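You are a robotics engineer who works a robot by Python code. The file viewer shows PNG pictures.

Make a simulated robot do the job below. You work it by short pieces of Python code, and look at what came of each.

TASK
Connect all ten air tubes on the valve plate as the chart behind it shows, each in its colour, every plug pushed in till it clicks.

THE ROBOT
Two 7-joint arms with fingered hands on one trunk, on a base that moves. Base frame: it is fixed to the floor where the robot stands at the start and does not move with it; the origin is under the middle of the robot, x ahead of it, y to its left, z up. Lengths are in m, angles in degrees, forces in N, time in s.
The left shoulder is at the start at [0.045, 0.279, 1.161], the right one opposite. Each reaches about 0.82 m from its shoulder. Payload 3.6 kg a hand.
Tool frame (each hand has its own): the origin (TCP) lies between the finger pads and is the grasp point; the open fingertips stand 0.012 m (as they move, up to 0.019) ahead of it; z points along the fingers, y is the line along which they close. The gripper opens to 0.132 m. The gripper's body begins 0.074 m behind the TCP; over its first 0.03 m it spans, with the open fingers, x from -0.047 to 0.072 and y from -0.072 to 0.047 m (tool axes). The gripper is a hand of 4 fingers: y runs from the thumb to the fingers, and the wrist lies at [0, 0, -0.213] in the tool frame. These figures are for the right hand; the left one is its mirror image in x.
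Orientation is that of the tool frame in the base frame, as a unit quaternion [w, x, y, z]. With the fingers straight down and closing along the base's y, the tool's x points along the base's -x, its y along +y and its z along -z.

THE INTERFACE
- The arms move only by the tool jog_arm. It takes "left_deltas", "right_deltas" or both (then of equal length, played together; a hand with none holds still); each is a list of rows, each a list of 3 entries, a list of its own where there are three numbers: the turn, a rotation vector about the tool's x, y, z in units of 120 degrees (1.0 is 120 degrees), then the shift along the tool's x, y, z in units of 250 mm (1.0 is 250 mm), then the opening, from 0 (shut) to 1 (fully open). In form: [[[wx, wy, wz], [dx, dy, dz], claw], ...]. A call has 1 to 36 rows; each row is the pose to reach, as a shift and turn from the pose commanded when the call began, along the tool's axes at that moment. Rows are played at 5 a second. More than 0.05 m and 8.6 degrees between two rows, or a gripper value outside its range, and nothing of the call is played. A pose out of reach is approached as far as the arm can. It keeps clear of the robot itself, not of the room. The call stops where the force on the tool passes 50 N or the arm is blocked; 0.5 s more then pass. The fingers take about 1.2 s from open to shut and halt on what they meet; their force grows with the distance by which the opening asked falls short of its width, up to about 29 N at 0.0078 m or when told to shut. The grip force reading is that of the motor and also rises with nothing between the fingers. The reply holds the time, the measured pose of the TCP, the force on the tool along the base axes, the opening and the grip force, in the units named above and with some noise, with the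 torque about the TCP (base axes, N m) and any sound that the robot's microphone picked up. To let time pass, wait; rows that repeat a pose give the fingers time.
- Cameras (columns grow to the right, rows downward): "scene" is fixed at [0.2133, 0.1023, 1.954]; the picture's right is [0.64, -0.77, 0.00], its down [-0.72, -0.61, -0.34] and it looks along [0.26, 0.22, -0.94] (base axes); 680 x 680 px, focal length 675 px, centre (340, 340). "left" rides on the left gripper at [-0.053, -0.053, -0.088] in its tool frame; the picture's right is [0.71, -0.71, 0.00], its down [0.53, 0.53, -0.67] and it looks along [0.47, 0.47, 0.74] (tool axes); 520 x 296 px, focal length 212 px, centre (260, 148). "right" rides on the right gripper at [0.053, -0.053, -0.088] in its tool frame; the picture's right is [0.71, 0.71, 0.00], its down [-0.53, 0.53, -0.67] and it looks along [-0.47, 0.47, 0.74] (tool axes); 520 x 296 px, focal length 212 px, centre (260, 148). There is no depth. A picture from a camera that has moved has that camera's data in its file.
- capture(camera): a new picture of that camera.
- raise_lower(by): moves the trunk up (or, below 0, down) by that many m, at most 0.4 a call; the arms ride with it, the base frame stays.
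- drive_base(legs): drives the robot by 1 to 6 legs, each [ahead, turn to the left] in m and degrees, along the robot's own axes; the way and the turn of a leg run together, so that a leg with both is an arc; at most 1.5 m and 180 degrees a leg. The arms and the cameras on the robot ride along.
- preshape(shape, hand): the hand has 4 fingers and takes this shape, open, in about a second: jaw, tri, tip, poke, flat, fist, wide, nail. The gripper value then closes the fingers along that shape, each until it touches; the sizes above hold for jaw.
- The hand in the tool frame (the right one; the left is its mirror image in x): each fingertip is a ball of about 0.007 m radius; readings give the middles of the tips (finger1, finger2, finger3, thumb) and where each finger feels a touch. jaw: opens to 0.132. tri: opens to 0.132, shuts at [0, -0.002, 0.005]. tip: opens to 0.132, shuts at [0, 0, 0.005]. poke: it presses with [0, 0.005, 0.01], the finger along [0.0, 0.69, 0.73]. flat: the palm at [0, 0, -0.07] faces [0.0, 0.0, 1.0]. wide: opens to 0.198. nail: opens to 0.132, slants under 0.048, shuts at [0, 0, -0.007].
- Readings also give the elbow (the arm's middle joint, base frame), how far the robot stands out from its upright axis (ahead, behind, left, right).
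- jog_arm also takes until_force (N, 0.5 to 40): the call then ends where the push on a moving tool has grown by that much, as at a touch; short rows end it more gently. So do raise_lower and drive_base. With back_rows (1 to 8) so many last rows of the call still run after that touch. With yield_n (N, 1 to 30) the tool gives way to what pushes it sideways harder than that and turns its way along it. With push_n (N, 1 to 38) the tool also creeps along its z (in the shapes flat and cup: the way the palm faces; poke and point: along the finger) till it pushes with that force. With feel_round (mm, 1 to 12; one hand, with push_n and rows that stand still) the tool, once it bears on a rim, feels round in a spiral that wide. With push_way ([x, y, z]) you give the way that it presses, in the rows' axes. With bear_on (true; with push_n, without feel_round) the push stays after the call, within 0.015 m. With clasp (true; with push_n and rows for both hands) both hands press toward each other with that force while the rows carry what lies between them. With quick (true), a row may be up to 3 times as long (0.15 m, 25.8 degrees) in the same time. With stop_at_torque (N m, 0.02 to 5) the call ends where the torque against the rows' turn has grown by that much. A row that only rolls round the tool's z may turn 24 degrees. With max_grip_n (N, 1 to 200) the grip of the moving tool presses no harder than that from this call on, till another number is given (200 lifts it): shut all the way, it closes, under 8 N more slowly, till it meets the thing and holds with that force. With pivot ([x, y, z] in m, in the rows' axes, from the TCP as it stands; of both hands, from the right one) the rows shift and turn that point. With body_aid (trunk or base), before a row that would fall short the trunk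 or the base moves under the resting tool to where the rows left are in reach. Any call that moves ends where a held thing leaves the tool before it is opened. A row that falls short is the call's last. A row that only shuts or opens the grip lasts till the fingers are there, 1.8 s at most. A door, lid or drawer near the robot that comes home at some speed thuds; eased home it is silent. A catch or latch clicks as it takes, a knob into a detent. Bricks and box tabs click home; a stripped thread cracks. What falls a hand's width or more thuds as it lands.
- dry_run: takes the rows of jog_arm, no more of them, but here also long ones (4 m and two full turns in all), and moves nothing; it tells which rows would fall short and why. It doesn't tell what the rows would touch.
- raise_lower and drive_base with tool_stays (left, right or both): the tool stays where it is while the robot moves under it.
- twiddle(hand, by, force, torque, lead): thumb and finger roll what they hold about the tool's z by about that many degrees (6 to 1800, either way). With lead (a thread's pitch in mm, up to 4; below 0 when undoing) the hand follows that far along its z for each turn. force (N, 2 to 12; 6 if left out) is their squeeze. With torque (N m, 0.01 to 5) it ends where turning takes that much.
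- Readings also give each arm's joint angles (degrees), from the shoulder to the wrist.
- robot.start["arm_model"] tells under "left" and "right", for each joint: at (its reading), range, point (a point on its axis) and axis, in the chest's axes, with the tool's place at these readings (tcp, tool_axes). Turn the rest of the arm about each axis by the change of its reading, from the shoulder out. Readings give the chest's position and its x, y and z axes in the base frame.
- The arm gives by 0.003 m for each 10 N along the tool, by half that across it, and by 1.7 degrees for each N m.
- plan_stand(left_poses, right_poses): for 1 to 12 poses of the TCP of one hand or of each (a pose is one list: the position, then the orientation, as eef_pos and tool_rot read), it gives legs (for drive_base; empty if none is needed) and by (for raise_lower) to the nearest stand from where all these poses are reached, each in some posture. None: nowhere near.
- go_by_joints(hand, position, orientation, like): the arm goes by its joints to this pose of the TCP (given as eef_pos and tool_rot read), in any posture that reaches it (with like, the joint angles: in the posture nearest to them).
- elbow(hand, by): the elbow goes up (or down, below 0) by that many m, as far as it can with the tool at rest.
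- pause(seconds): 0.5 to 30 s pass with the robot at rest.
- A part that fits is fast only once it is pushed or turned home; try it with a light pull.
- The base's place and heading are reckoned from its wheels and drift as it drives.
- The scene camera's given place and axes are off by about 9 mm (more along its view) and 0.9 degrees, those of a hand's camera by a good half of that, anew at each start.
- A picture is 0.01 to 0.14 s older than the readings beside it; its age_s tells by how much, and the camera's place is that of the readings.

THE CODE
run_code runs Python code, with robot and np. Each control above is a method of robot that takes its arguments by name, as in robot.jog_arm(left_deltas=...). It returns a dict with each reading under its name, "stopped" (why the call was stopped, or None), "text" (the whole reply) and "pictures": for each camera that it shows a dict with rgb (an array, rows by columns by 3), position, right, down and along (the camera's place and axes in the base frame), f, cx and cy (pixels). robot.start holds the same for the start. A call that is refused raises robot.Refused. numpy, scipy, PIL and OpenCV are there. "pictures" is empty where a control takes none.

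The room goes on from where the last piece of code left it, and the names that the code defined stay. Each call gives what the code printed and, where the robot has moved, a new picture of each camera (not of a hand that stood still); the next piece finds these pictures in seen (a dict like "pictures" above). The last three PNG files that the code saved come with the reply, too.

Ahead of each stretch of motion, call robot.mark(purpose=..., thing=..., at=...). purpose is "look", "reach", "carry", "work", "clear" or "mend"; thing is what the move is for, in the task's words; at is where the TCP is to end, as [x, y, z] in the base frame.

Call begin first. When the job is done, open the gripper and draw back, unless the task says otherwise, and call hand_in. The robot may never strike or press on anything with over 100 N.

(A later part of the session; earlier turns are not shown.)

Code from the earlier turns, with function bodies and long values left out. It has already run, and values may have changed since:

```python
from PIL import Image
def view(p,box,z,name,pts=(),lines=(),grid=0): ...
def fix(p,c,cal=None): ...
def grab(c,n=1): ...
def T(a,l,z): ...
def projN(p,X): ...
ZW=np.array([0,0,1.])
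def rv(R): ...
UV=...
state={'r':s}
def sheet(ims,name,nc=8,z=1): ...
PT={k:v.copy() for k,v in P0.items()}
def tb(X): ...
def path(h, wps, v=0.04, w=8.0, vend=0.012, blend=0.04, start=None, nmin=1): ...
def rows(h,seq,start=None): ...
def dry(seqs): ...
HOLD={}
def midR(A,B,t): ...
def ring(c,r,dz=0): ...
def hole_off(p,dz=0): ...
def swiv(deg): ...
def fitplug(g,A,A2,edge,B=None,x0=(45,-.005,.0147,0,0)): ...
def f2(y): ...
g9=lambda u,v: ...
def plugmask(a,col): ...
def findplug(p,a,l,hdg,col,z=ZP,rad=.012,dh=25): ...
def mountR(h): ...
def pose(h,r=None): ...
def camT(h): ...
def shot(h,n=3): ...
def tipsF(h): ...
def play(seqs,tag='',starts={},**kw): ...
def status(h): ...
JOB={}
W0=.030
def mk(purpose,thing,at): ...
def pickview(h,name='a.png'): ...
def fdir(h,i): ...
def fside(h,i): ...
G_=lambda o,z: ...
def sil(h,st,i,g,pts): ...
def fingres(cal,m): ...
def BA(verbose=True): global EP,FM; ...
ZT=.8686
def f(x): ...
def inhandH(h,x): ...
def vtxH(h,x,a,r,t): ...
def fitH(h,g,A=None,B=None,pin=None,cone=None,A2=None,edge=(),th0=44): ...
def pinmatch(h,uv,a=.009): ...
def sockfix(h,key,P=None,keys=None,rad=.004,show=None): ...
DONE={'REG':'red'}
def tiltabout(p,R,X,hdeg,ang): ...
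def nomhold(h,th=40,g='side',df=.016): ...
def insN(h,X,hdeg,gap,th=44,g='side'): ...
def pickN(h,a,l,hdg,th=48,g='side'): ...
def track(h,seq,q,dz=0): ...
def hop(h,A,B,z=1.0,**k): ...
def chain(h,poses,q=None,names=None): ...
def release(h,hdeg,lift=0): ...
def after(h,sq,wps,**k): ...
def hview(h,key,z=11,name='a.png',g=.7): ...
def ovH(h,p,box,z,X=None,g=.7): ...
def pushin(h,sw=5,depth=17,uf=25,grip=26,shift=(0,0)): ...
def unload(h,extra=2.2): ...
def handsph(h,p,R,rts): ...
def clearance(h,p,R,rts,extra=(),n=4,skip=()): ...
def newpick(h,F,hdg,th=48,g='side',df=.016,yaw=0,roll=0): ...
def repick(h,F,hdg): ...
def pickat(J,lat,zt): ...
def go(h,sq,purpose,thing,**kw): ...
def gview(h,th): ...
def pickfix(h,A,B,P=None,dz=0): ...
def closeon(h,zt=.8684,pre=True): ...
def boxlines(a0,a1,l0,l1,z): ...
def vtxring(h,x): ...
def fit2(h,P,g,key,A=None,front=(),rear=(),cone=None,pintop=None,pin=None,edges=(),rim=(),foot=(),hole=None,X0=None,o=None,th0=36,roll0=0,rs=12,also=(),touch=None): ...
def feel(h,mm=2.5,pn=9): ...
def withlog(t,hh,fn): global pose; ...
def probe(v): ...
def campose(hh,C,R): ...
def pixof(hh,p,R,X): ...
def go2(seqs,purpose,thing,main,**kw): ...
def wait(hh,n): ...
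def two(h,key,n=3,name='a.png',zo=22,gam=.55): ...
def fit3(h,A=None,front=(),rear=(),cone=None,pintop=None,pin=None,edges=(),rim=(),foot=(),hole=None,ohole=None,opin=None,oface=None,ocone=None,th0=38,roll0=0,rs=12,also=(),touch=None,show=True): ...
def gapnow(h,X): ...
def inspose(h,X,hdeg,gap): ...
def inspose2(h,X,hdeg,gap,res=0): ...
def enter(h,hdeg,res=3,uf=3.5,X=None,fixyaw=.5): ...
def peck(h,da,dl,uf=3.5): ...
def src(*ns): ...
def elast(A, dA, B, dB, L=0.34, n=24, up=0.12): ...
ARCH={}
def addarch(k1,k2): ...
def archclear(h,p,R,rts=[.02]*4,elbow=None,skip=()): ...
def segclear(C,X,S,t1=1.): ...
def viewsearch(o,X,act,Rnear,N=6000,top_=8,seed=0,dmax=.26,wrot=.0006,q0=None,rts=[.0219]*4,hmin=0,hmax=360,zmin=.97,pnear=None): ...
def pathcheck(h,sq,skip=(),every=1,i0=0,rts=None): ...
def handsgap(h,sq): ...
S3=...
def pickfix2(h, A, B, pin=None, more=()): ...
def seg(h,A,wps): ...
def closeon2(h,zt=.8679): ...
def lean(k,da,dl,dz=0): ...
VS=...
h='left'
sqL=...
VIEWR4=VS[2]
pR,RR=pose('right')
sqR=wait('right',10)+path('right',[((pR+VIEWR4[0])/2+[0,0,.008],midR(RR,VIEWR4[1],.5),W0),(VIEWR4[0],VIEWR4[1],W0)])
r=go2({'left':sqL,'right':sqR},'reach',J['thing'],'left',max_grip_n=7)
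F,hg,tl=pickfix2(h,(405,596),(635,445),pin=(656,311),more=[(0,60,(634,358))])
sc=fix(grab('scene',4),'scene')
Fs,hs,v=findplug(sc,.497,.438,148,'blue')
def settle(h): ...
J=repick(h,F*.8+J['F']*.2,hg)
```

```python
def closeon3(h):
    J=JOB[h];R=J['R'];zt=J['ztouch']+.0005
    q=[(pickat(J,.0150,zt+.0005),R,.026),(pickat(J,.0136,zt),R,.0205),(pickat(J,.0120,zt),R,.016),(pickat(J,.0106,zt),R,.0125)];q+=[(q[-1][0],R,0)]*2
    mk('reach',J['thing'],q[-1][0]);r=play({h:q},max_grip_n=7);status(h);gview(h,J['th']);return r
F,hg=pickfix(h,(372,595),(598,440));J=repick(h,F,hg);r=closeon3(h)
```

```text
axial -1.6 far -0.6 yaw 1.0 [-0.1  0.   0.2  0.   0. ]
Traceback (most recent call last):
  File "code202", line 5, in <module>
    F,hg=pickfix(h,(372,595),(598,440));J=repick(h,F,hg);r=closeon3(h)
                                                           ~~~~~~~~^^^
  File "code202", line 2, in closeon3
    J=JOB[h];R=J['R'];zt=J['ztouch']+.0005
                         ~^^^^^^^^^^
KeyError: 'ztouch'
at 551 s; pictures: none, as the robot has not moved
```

```python
_np=newpick
def newpick(h,*a,**k):
    z=JOB.get(h,{}).get('ztouch');J=_np(h,*a,**k)
    if z:J['ztouch']=z
    return J
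JOB[h]['ztouch']=.8676;r=closeon3(h)
```

```text
t561.7 left tcp [0.501  0.4367 0.8796] F [-0.2  0.1  0.9] w 0.0179 g 7.4 q [  67   48 -102   89  -80   93 -111] elb [0.5  0.54 1.22] left extent 0.619
   tips [[-14.1, -0.4, 3.0], [0.0, 12.5, 3.6], [6.4, -0.1, 1.2], [0.8, -9.5, 1.7]] z [870.5 870.8 882.  883.6] touch [[-13, 3, 6], [-4, 11, 7], None, None]
at 563 s; pictures: scene, left, a.png
```

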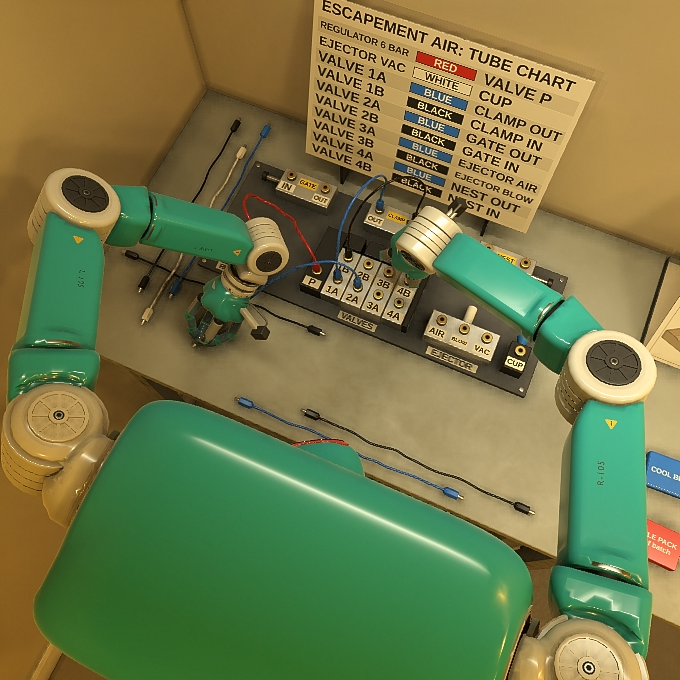

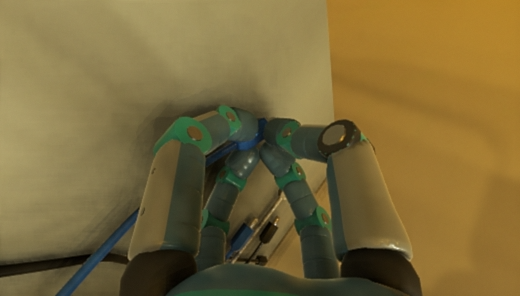

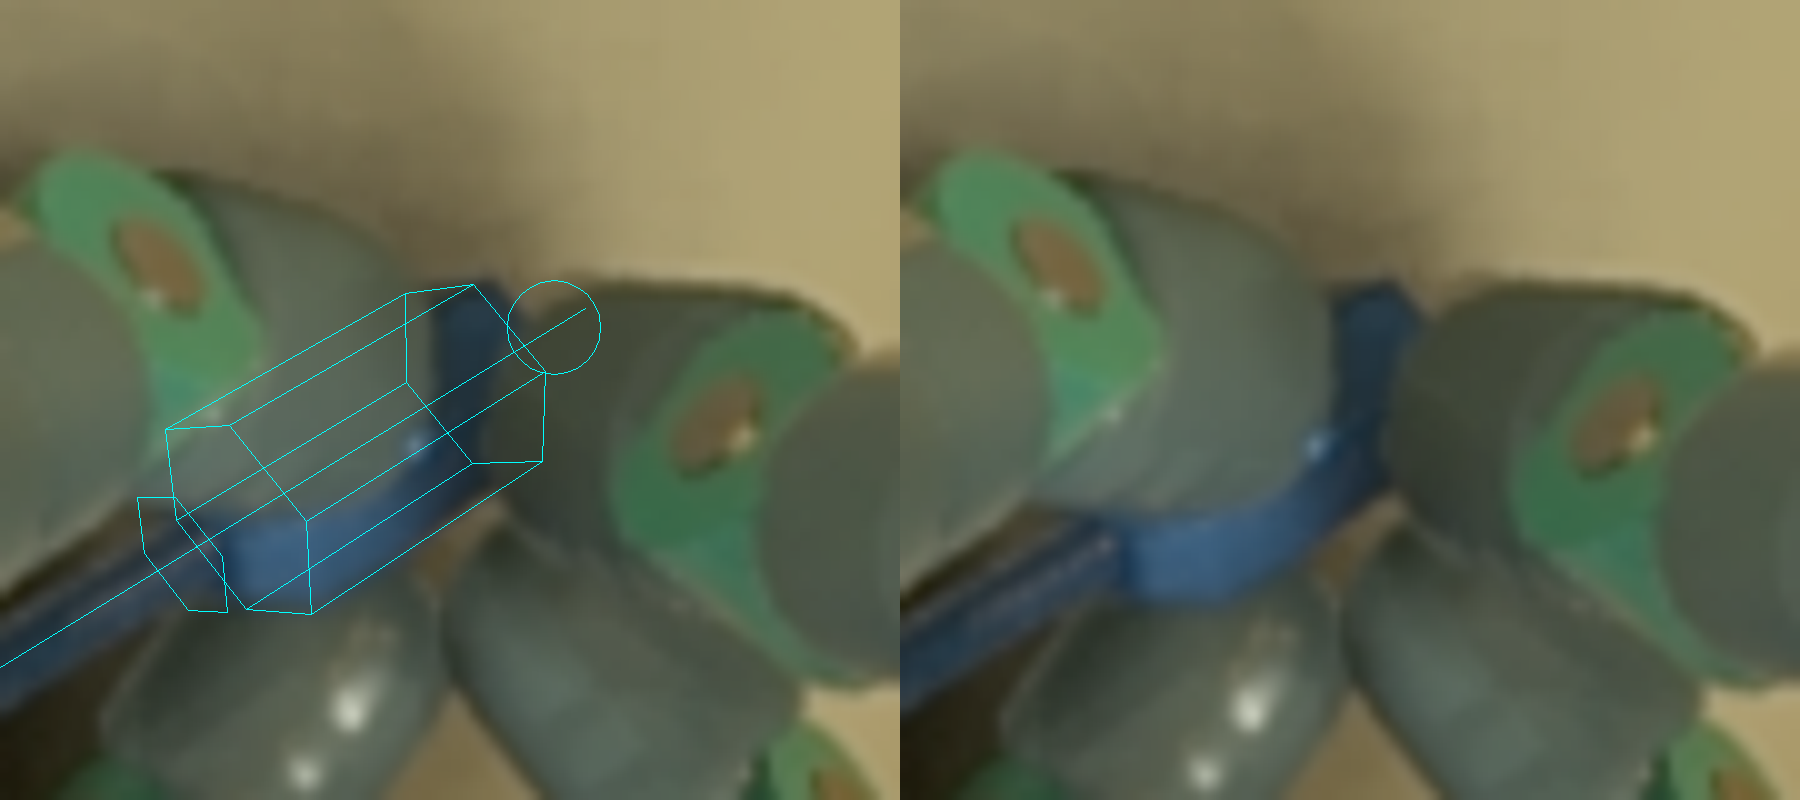

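```python
ARCH.pop(('A2','free'),None);HOLD[h]=nomhold(h,38);HOLD[h]['x'][4]=0;JOB[h]['thing']='blue tube plug into GATE OUT';p0,R0=pose(h);ph,Rh=inspose2(h,PT['GO'],132,.008,4)
def tubecheck(h,sq,key,every=3):
    for i in range(0,len(sq),every):
        p,R,w=sq[i];d=R@HOLD[h]['d'];B=p+R@HOLD[h]['F']-d*.0237;A=PT[key]+[0,0,.0237];X=elast(A,ZW,B,-d,n=20);D=np.diff(X,axis=0);L=np.linalg.norm(D,axis=1);D/=L[:,None];cv=np.arccos((D[1:]*D[:-1]).sum(1).clip(-1,1))/.017
        print(i,tb(p).round(3),'span %.3f len %.3f min radius %.3f top %.3f'%(np.linalg.norm(B-A),L.sum(),1/cv.max(),X[:,2].max()),[('-'.join(k),int(1000*np.linalg.norm(X[:,None]-Y[None],axis=2).min())) for k,Y in ARCH.items()])
sq=path(h,[(p0+T(0,-.004,.045),midR(R0,Rh,.08),0),(T(.55,.375,1.015),midR(R0,Rh,.35),0),(T(.665,.305,1.075),midR(R0,Rh,.65),0),(T(.785,.33,1.06),midR(R0,Rh,.95),0),(ph+T(-.004,-.002,.045),Rh,0),(ph,Rh,0)],v=.035);pathcheck(h,sq,i0=2);handsgap(h,sq);dry({h:sq})
Q,E,EL,M=track(h,sq,np.array(state['r'][h+'_joint angles']));print(Q[::2].round().astype(int));tubecheck(h,sq,'A2',2)
```

```text
left 18 rows; err 0.0230 margin 0 elbow l 0.55..0.59 [(3, 'REG-P', 'cam', 14), (18.4, 'GO', 'f4.0.0', 17), (24.4, 'gate', 'f4.1.0', 17), (24.8, 'GI', 'f3.2.0', 17), (29.2, 'chart', 'f2.2.0', 16), (42, 'A1-CO', 'f1.0.5', 10)]
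other hand 0.095
left hand would fall short: row 17, 18 (row 17: joint 7 at its end (1 is at the shoulder); short by 0.009 m and 0.0 degrees; another posture of the arm reaches the last pose; with body_aid the robot looks for a place from which the rows are in reach)
left fingertips at the last pose, as now bent (base frame): [[0.685, 0.58, 0.945], [0.695, 0.596, 0.943], [0.683, 0.598, 0.935], [0.677, 0.589, 0.933]]
[[  70   52 -102   96  -80   90 -110]
 [  80   60 -101  109  -79   83 -108]
 [  88   66 -100  116  -79   74 -108]
 [  93   66  -99  114  -80   66 -112]
 [  95   66  -98  110  -81   56 -116]
 [  89   67  -97  103  -82   39 -128]
 [  80   65  -94   91  -69   24 -153]
 [  65   59  -79   77  -63   27 -172]
 [  50   50  -56   68  -77   36 -172]]
0 [0.501 0.435 0.903] span 0.270 len 0.340 min radius 0.070 top 0.995 [('REG-P', 39), ('A1-CO', 19), ('B1-CI', 58)]
2 [0.521 0.409 0.962] span 0.232 len 0.340 min radius 0.073 top 1.040 [('REG-P', 46), ('A1-CO', 21), ('B1-CI', 56)]
4 [0.552 0.375 1.013] span 0.198 len 0.340 min radius 0.065 top 1.082 [('REG-P', 69), ('A1-CO', 33), ('B1-CI', 58)]
6 [0.605 0.342 1.044] span 0.167 len 0.340 min radius 0.056 top 1.107 [('REG-P', 62), ('A1-CO', 38), ('B1-CI', 59)]
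8 [0.66  0.31  1.071] span 0.161 len 0.340 min radius 0.054 top 1.124 [('REG-P', 54), ('A1-CO', 38), ('B1-CI', 59)]
10 [0.726 0.318 1.067] span 0.176 len 0.340 min radius 0.057 top 1.131 [('REG-P', 67), ('A1-CO', 38), ('B1-CI', 59)]
12 [0.789 0.334 1.05 ] span 0.202 len 0.340 min radius 0.066 top 1.123 [('REG-P', 77), ('A1-CO', 38), ('B1-CI', 59)]
14 [0.819 0.357 0.995] span 0.207 len 0.340 min radius 0.081 top 1.086 [('REG-P', 77), ('A1-CO', 15), ('B1-CI', 37)]
16 [0.827 0.363 0.952] span 0.205 len 0.340 min radius 0.090 top 1.062 [('REG-P', 75), ('A1-CO', 4), ('B1-CI', 23)]
at 565 s; pictures: scene
```

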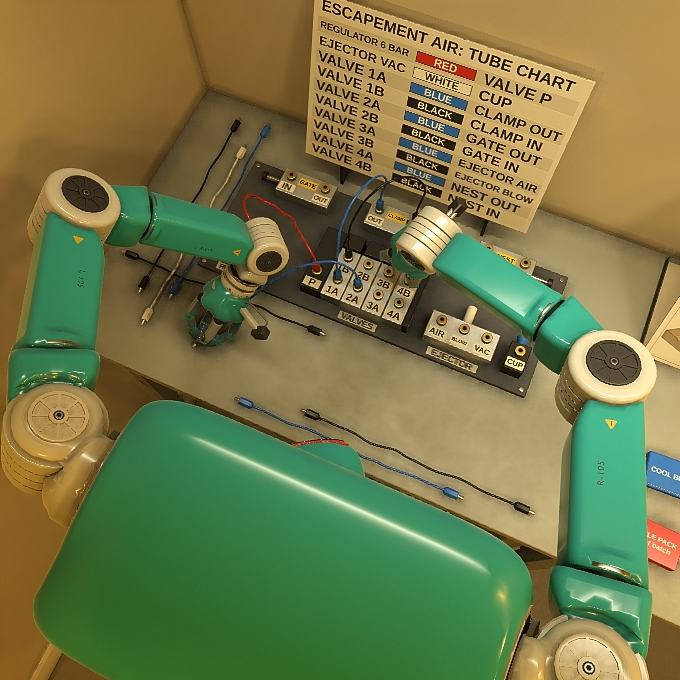

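```python
q0=np.array(state['r'][h+'_joint angles']);RH=lambda hh:inspose2(h,PT['GO'],hh,.008,4)[1];CAND={}
for hv,he in[(175,132),(165,132),(190,132),(175,125),(175,138)]:
    ph,Rh=inspose2(h,PT['GO'],he,.008,4);Rv=RH(hv)
    sq=path(h,[(p0+T(0,-.004,.045),midR(R0,Rv,.1),0),(T(.55,.375,1.015),midR(R0,Rv,.5),0),(T(.665,.305,1.075),midR(R0,Rv,.95),0),(T(.785,.325,1.065),RH((hv+he)/2-4),0),(ph+T(0,-.004,.055),Rh,0),(ph,Rh,0)],v=.035);CAND[hv,he]=sq
    Q,E,EL,M=track(h,sq,q0);print(hv,he,Q[-1].round().astype(int),'q5-7 on the way',Q[len(sq)//2::2,4:].round().astype(int).tolist());pathcheck(h,sq,i0=2);print('   ',robot.dry_run(left_deltas=rows(h,sq))['text'][:150].split('\n')[0])
```

```text
175 132 [  46   47  -49   66  -82   39 -172] q5-7 on the way [[-134, 65, -43], [-144, 53, -46], [-134, 29, -71], [-74, 15, -148], [-71, 33, -172], [-82, 39, -172]]
left 21 rows; err 0.0229 margin 0 elbow l 0.56..0.60 [(9, 'REG-P', 'cam', 17), (18.4, 'GO', 'f4.0.0', 20), (24.4, 'gate', 'f4.1.0', 20), (24.8, 'GI', 'f3.2.0', 20), (28.2, 'chart', 'f2.2.0', 18), (43, 'A1-CO', 'f1.0.8', 13)]
    every row is in reach
165 132 [  46   47  -49   66  -83   39 -172] q5-7 on the way [[-134, 56, -53], [-142, 44, -57], [-125, 22, -86], [-67, 17, -157], [-72, 33, -172], [-83, 39, -172]]
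left 21 rows; err 0.0228 margin 0 elbow l 0.56..0.61 [(9, 'REG-P', 'cam', 17), (18.4, 'GO', 'f4.0.0', 20), (24.4, 'gate', 'f4.1.0', 20), (24.8, 'GI', 'f3.2.0', 20), (28.2, 'chart', 'f2.2.0', 18), (43, 'A1-CO', 'f1.0.5', 13)]
    every row is in reach
190 132 [  82   48 -125   66 -148  -21  -66] q5-7 on the way [[-133, 77, -27], [-143, 64, -35], [-142, 40, -55], [-121, 15, -90], [-148, -18, -62], [-149, -21, -64]]
left 23 rows; err 0.0000 margin 11 elbow l 0.53..0.59 [(10, 'REG-P', 'cam', 19), (18.4, 'GO', 'f4.0.0', 22), (24.4, 'gate', 'f4.1.0', 22), (24.8, 'GI', 'f3.2.0', 22), (28.2, 'chart', 'f2.2.0', 20), (42, 'A1-CO', 'f4.1.0', 14)]
    every row is in reach
175 125 [  43   39  -32   58  -89   54 -172] q5-7 on the way [[-135, 65, -42], [-144, 51, -49], [-129, 24, -80], [-54, 19, -172], [-82, 51, -172], [-89, 54, -172]]
left 21 rows; err 0.0686 margin 0 elbow l 0.53..0.60 [(10, 'REG-P', 'cam', 17), (18.4, 'GO', 'f4.0.0', 20), (23.2, 'GI', 'f3.2.0', 20), (24.4, 'chart', 'f2.2.0', 18), (24.4, 'gate', 'f4.1.0', 20), (43, 'A1-CO', 'f1.0.8', 13)]
    every row is in reach
175 138 [  83   50 -124   71 -139  -13  -72] q5-7 on the way [[-133, 65, -43], [-144, 55, -45], [-137, 32, -67], [-104, 2, -103], [-134, -13, -73], [-139, -13, -72]]
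left 21 rows; err 0.0000 margin 9 elbow l 0.53..0.60 [(11, 'REG-P', 'f3.2.0', 13), (18.4, 'GO', 'f4.0.0', 20), (24.4, 'gate', 'f4.1.0', 20), (27.2, 'GI', 'f3.2.0', 20), (30.6, 'chart', 'f2.1.0', 18), (43, 'A1-CO', 'f1.0.8', 13)]
    every row is in reach
at 571 s; pictures: scene
```

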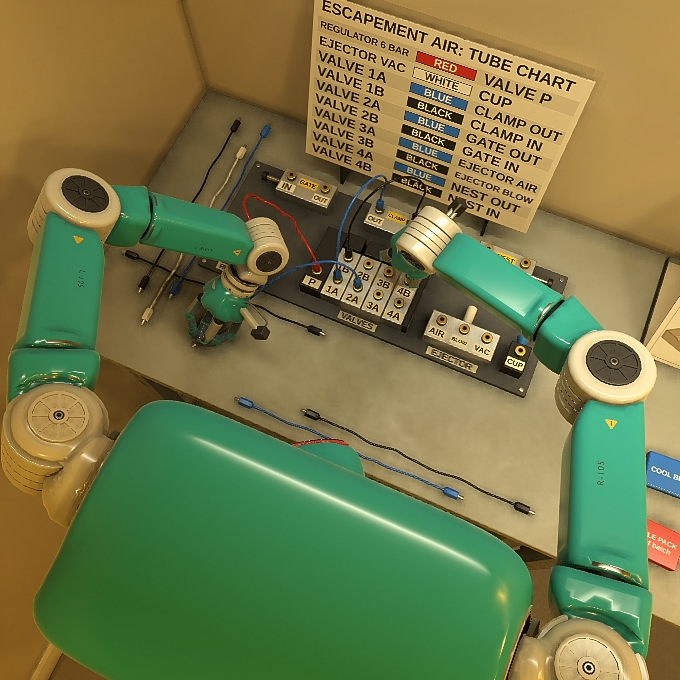

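```python
r=go(h,CAND[190,132],'carry',JOB[h]['thing'],max_grip_n=9)
if r:two(h,'GO')
```

```text
rows 23 err 0.0 margins [75. 71. 19. 11. 14. 25. 66.] elbow l 0.526 0.591
t578.1 left tcp [0.8292 0.3651 0.9381] F [ 0.2 -1.  -0.3] w 0.0179 g 8.9 q [  86   45 -136   66 -130  -25  -77] elb [0.53 0.51 1.29] left extent 0.579
   tips [[-14.1, -0.4, 3.0], [-0.1, 11.6, 2.8], [3.7, -0.1, 0.1], [0.8, -9.5, 1.7]] z [943.3 942.3 936.1 931.6] touch [[-12, 4, 8], [-4, 12, 8], None, None]
at 580 s; pictures: scene, left, a.png
```

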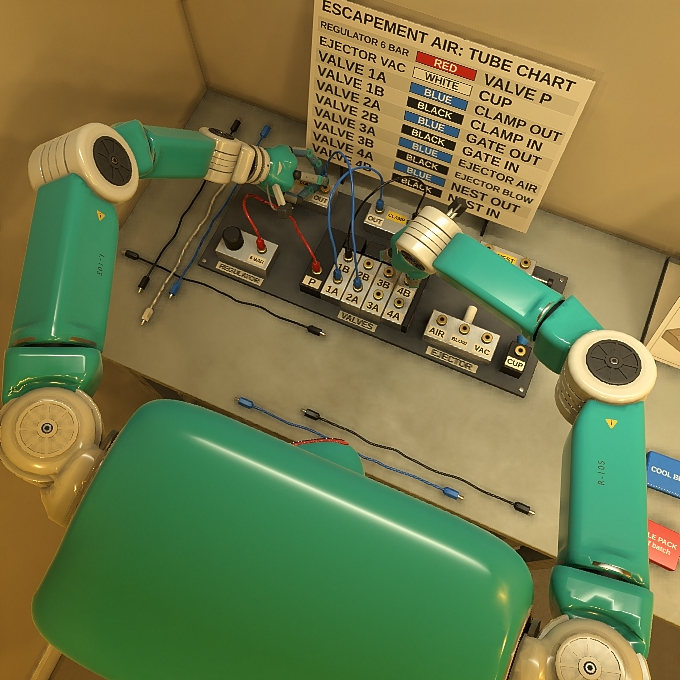

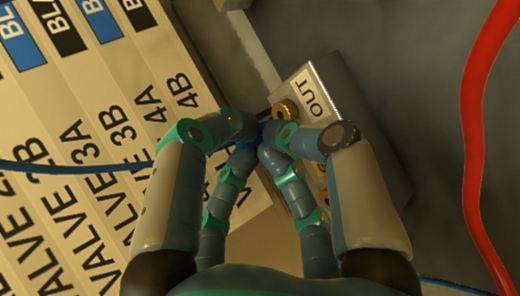

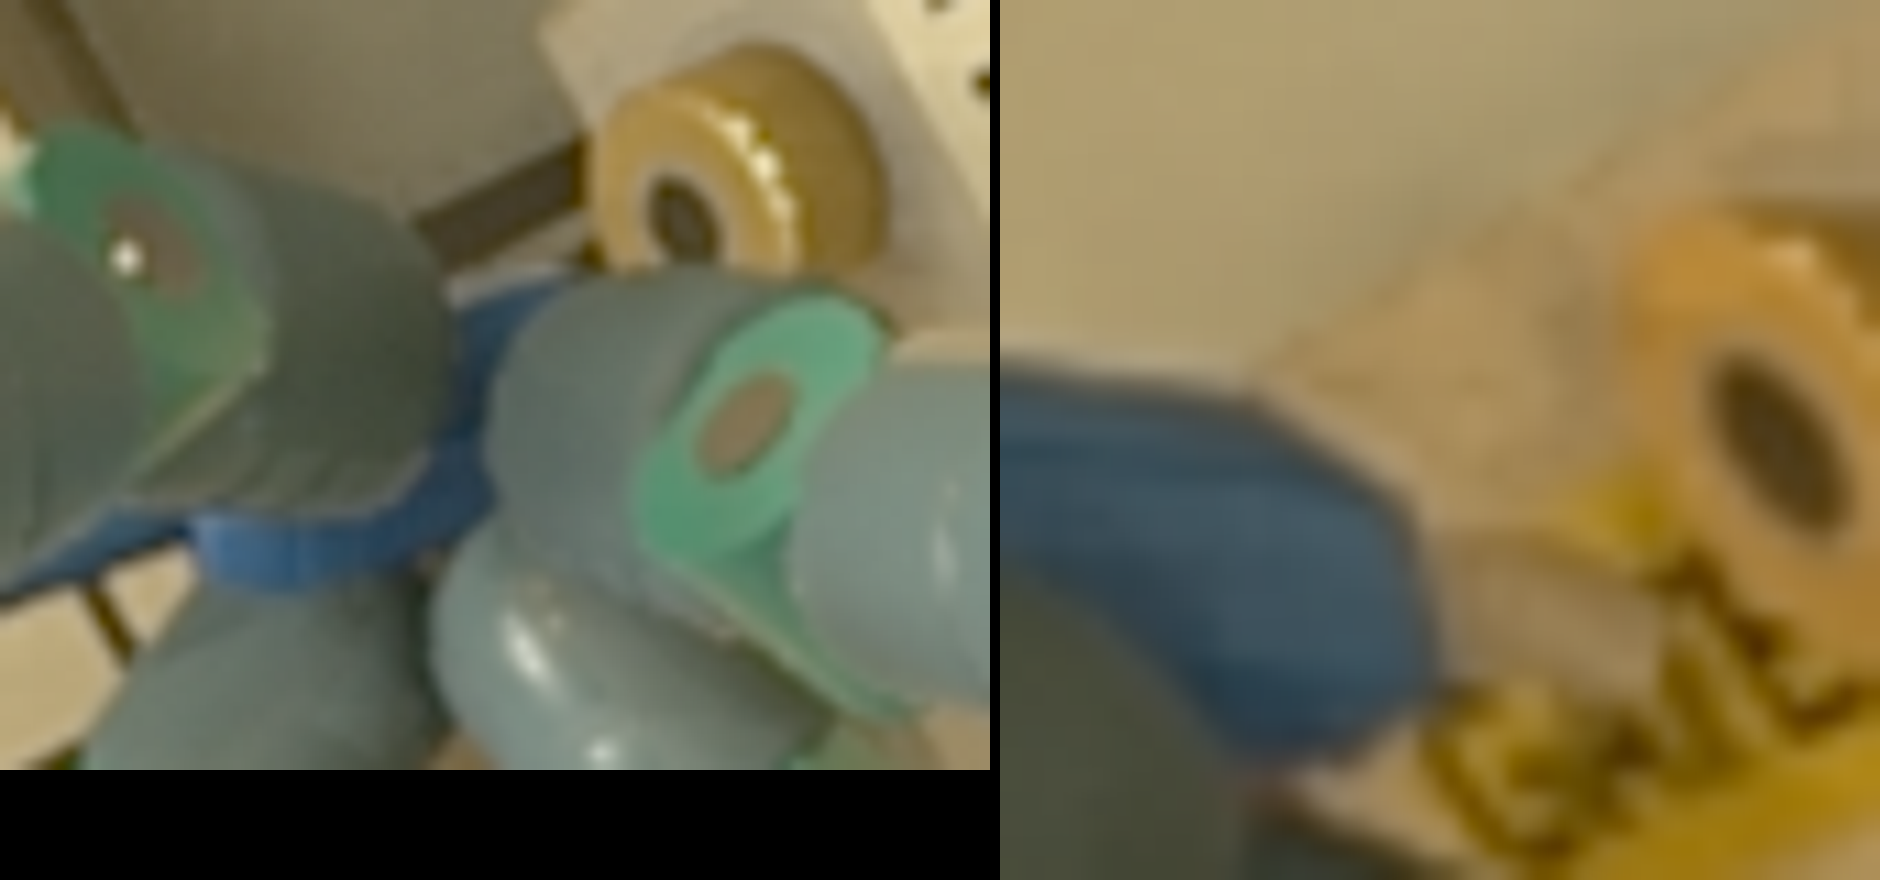

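```python
X=fit3(h,A=(300,592),edges=[(60,(410,556)),(60,(470,530)),(180,(520,288))],rim=[(592,175),(660,88),(740,130),(800,240)],foot=[(760,42),(850,110),(888,215)],hole=(682,218),ohole=(778,447),opin=(570,628),over=[(255,392),(410,505),(445,680)],th0=33)
```

```text
theta 29.5 u 4.3 z 12.7 w -1.3 (tips -1.1) roll 49.3 yaw -7.0 | pinch 16.4 behind the face, 2.0 over the axis socket [-1.7 -1.7  3.8] rms 1.68 max 4.1
pin tip - hole (mm) [-3.9  6.7  3. ] tilt 14.6 top leans [ 0.24 -0.08]
at 580 s; pictures: a.png
```

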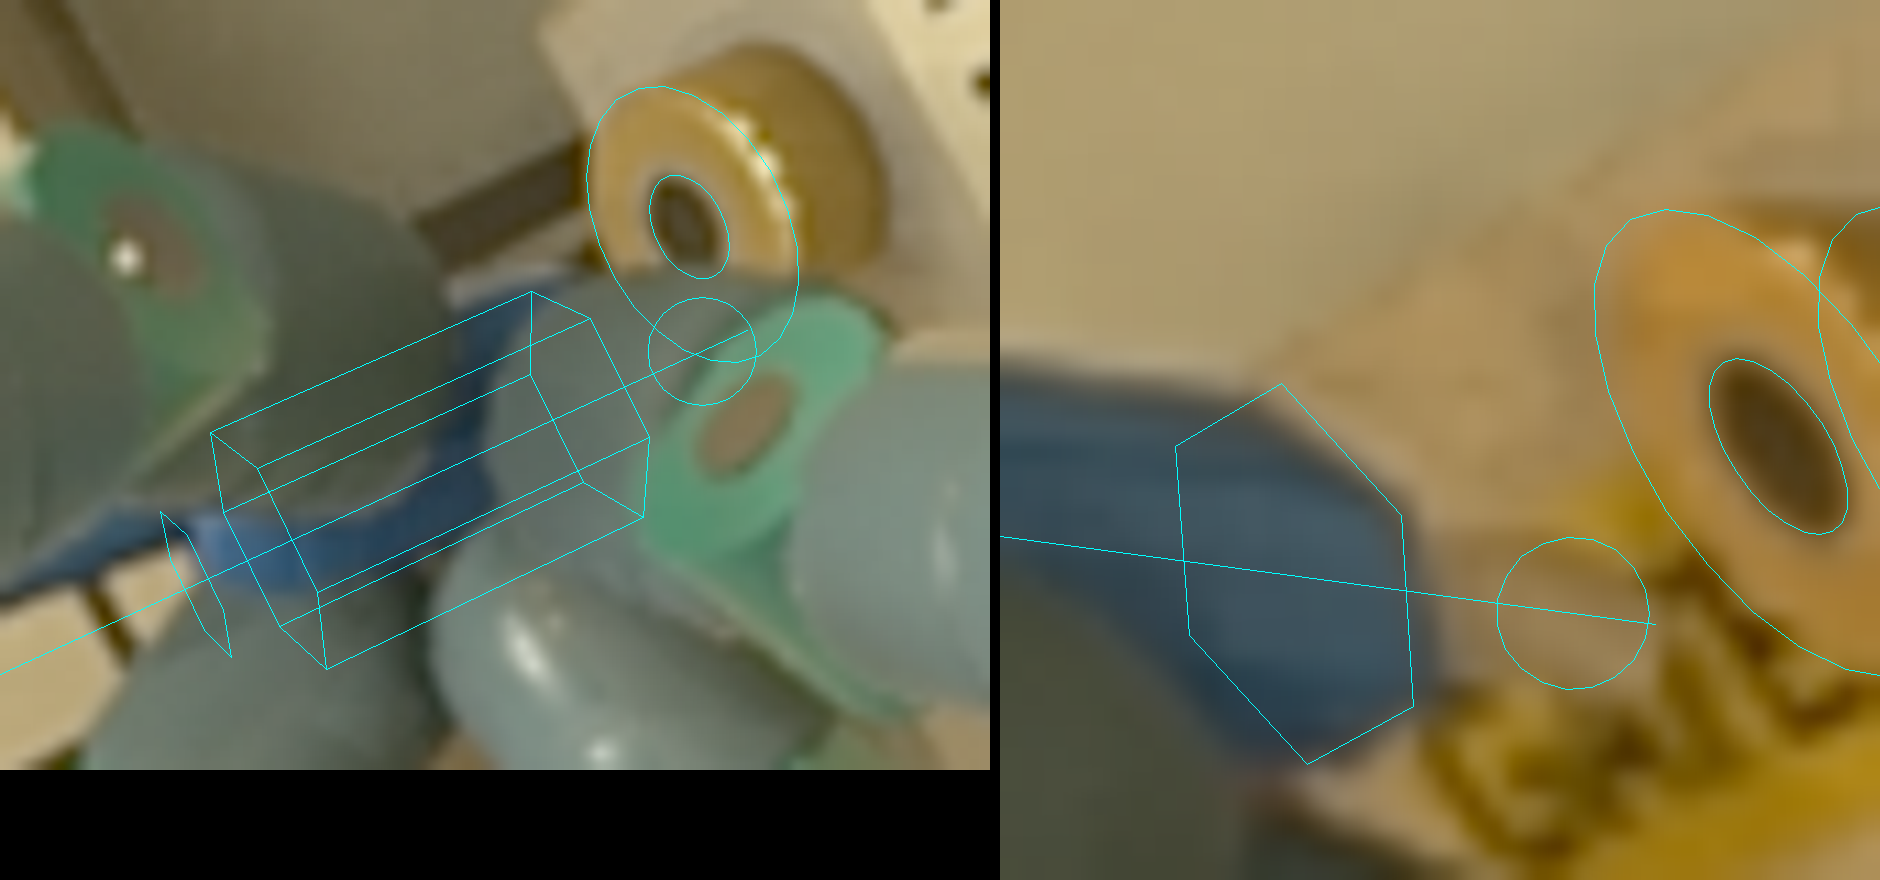

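```python
HOLD[h]=nomhold(h,32);HOLD[h]['x'][4]=0
kw=dict(A=(300,592),edges=[(60,(410,556)),(60,(470,530)),(180,(520,288))],rim=[(592,175),(660,88),(740,130),(800,240)],foot=[(760,42),(850,110),(888,215)],hole=(682,218),ohole=(778,447),opin=(570,628),th0=33)
X=fit3(h,show=False,**kw)
S3=S3.replace("np.r_[HOLD[h]['x'][:4],roll0,0,0,0,0]","np.r_[HOLD[h]['x'][:4],roll0,HOLD[h]['x'][5],(J['X']-PT[key] if over and np.linalg.norm(J.get('X',np.zeros(3))-PT[key])<.01 else np.zeros(3))]");exec(S3,globals())
X=fit3(h,over=[(255,392),(410,505),(445,680)],**kw)
```

```text
theta 28.4 u 3.7 z 15.4 w -1.6 (tips -1.1) roll 0.1 yaw -1.6 | pinch 17.1 behind the face, 5.0 over the axis socket [ 1.  -2.   1.3] rms 0.58 max 1.5
pin tip - hole (mm) [-4.7  5.7  4.1] tilt 13.9 top leans [ 0.18 -0.16]
theta 28.0 u 3.7 z 15.5 w -1.5 (tips -1.1) roll 1.2 yaw -2.0 | pinch 17.1 behind the face, 5.2 over the axis socket [ 0.9 -2.   1.4] rms 0.60 max 1.5
pin tip - hole (mm) [-4.6  5.8  4.1] tilt 14.4 top leans [ 0.19 -0.16]
at 580 s; pictures: a.png
```

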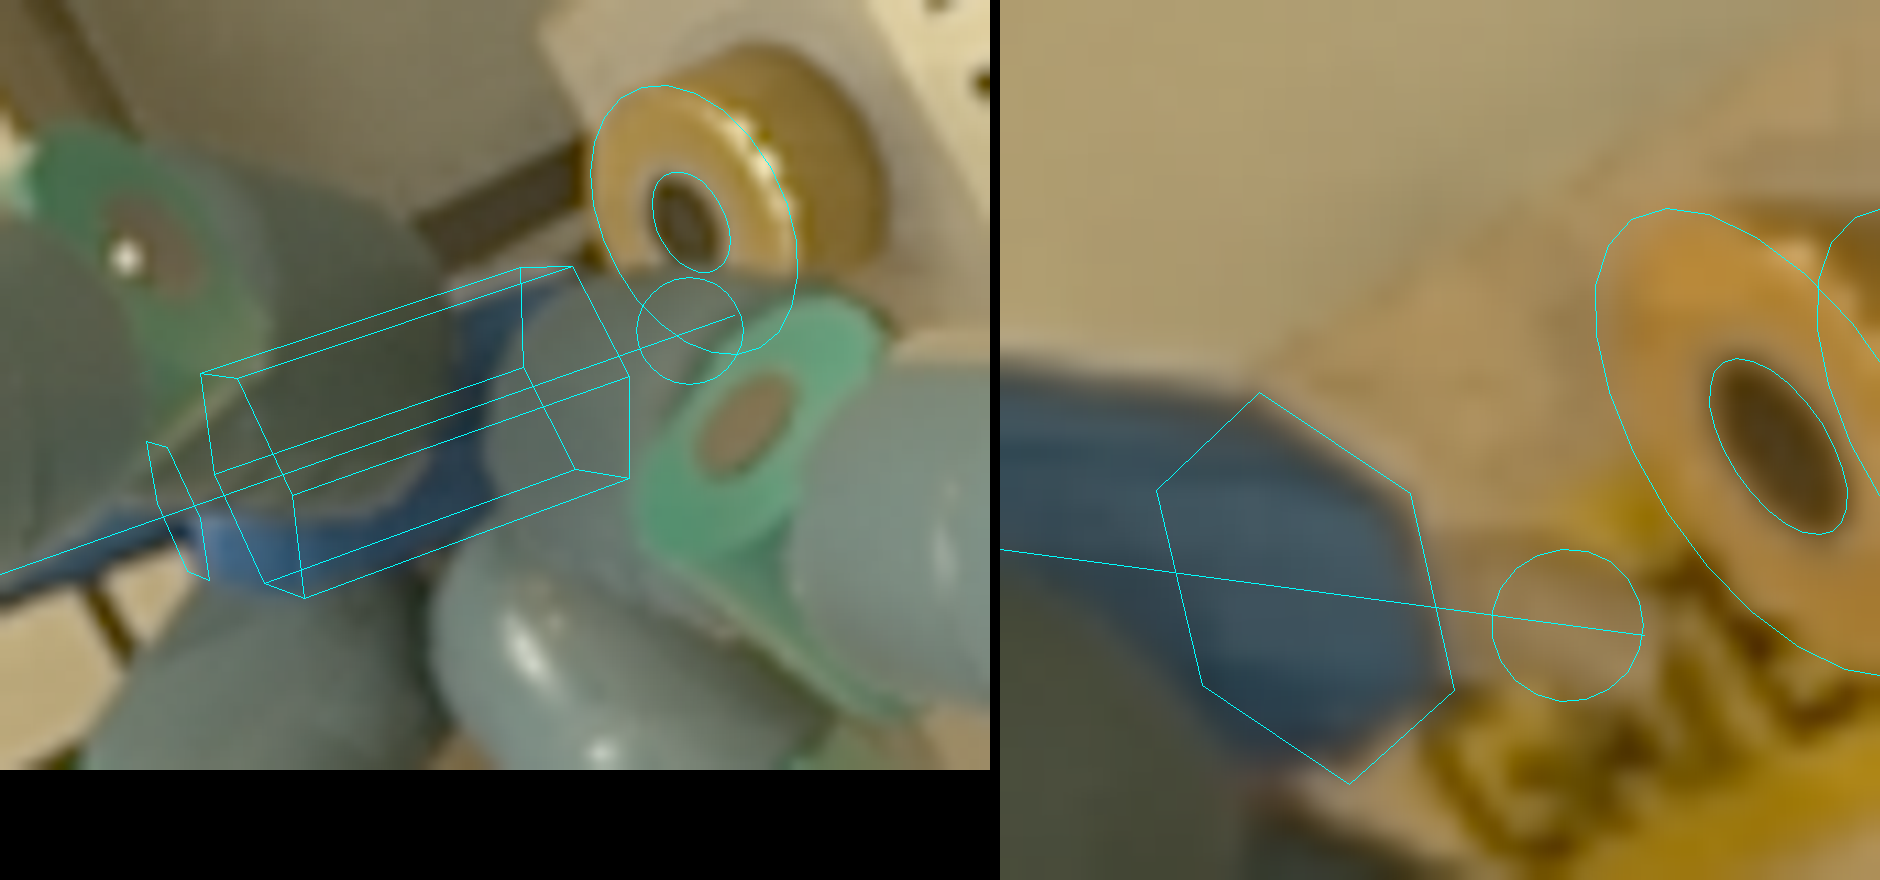

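```python
v=enter(h,132,res=10);two(h,'GO',n=2)
```

```text
>> stopped in row 9 (left hand): the force on the tool changed by as much as was asked; the commanded pose now lies on the row's line, as far along as the tool got
t582.8 left tcp [0.8325 0.3607 0.929 ] F [ 0.9 -0.7  0.1] w 0.0179 g 9.1 q [  81   46 -130   63 -128  -26  -83] elb [0.52 0.52 1.27] left extent 0.589
   tips [[-14.1, -0.4, 3.0], [-0.1, 13.1, 2.6], [3.7, -0.1, 0.1], [0.8, -9.5, 1.7]] z [934.6 934.9 926.9 922.1] touch [[-12, 3, 8], [-4, 12, 8], None, None]
pin tip - hole (mm) [-0.2  0.5 -4.6] tilt 10.1 top leans [ 0.13 -0.12]
at 584 s; pictures: scene, left, a.png
```

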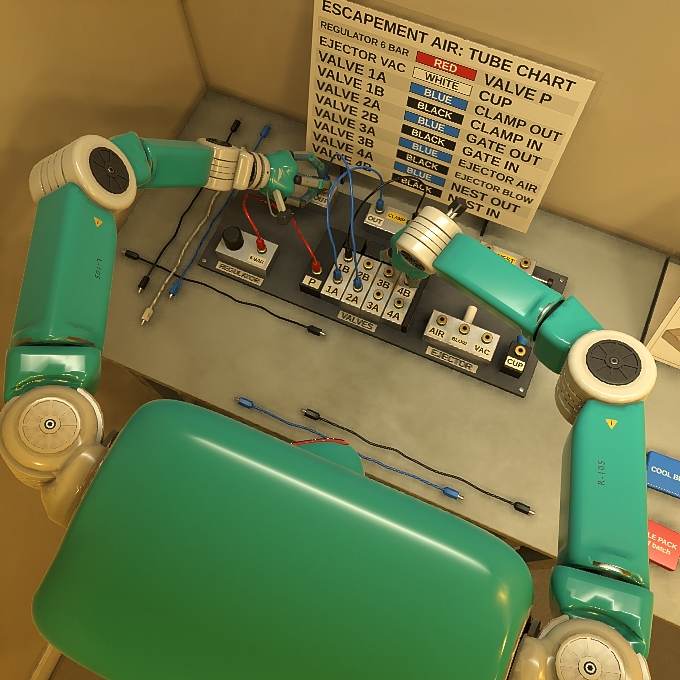

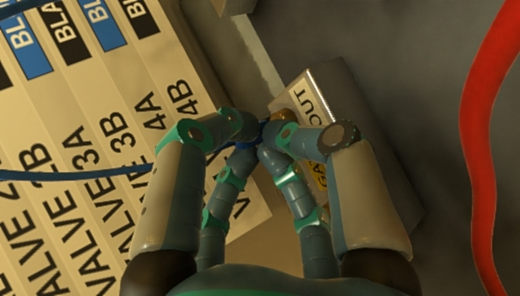

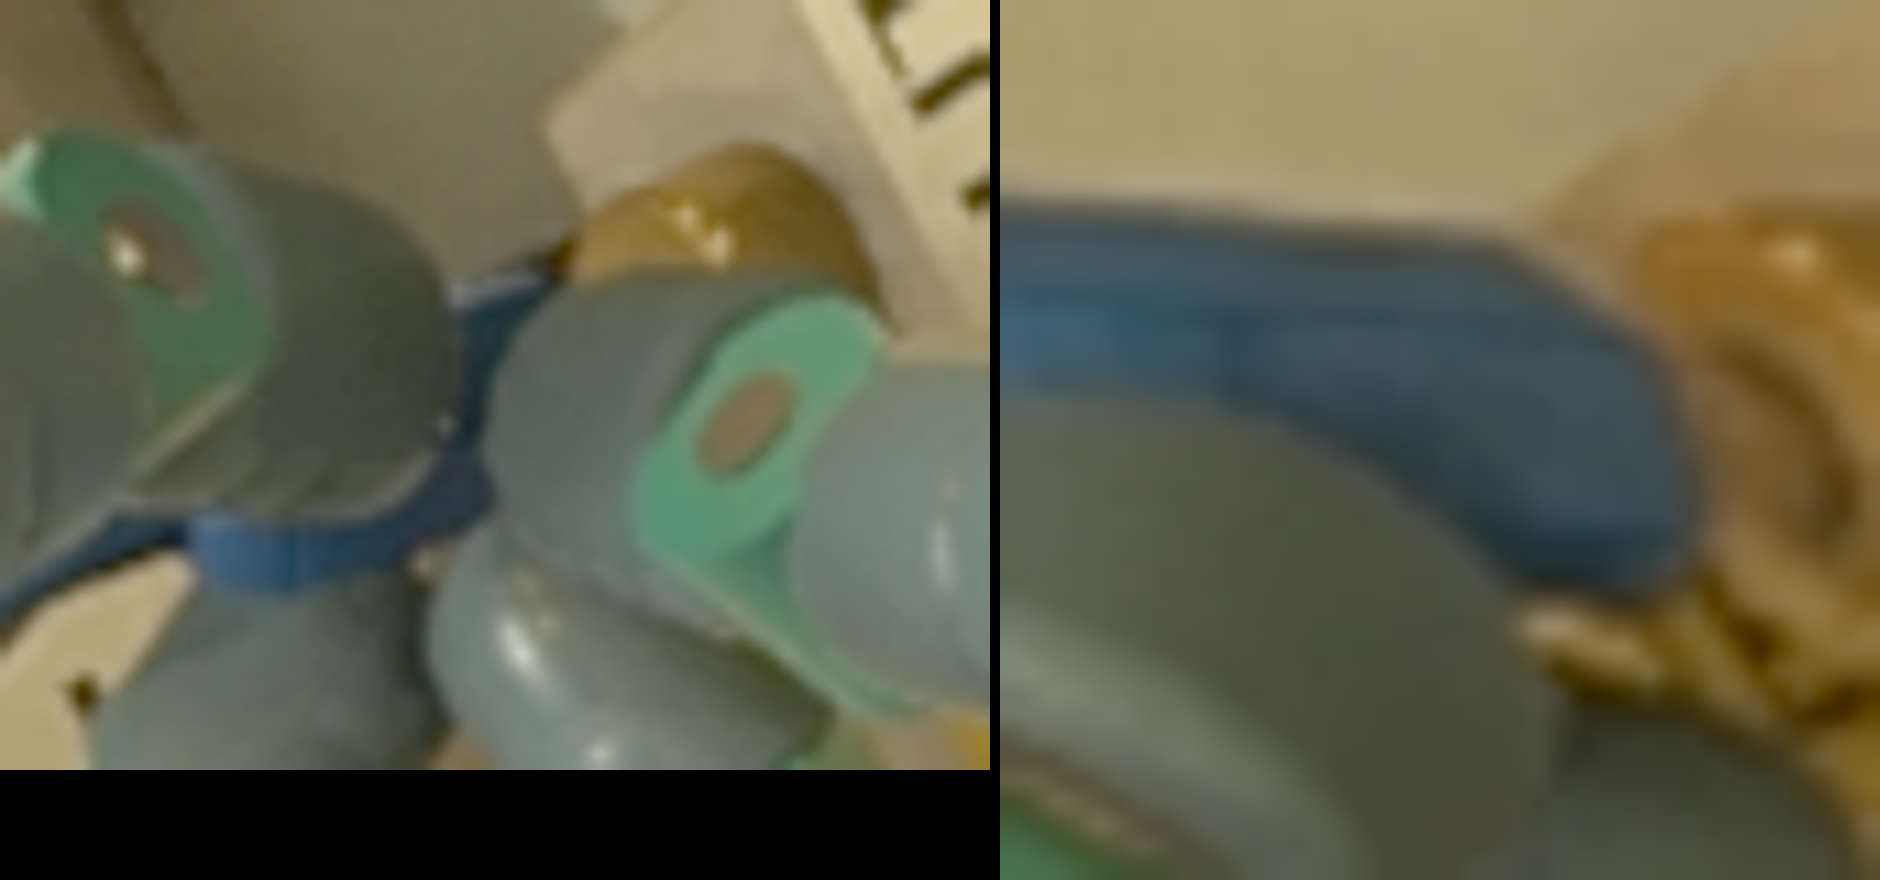

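```python
r=pushin(h,sw=4,depth=16.5)
if r.get('heard')=='snap':
    DONE['GO']='blue';r=unload(h);addarch('A2','GO');sc=fix(grab('scene',6),'scene');view(sc,(150,100,500,380),4,'a.png',lines=[projN(sc,X)[0] for X in ARCH.values()])
    F1,h1,v1=findplug(sc,.453,.21,90,'black');F2,h2,v2=findplug(sc,.45,-.16,270,'black');sheet([v1,v2],'b.png',2)
```

```text
>> heard snap
t587.9 left tcp [0.83   0.3629 0.9225] F [ 1.5 -1.4 13.1] w 0.0176 g 25.9 q [  83   43 -134   61 -130  -27  -80] elb [0.53 0.5  1.27] left extent 0.577
   tips [[-13.2, -0.4, 2.6], [0.4, 12.0, 3.0], [-1.0, -0.8, -3.4], [0.6, -7.1, 0.6]] z [927.4 926.9 924.8 917.9] touch [[-12, 3, 8], [-5, 12, 9], None, None]
pin tip - hole (mm) [ -3.3   3.4 -11.5] tilt 12.9 top leans [ 0.16 -0.16]
t589.1 left tcp [0.8297 0.363  0.9233] F [ 4.2 -3.6  1.9] w 0.0175 g 26.1 q [  83   44 -134   62 -130  -26  -79] elb [0.52 0.51 1.28] left extent 0.577
   tips [[-13.2, -0.4, 2.6], [0.4, 12.0, 3.0], [-1.0, -0.8, -3.4], [0.6, -7.1, 0.6]] z [928.1 927.6 925.6 918.7] touch [[-12, 4, 8], [-4, 11, 8], None, None]
plug face [0.4529 0.2185 0.8665] heading 89.0 fit 0.66
plug face [ 0.4483 -0.1692  0.8665] heading 269.0 fit 0.71
at 591 s; pictures: scene, left, a.png, b.png
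```

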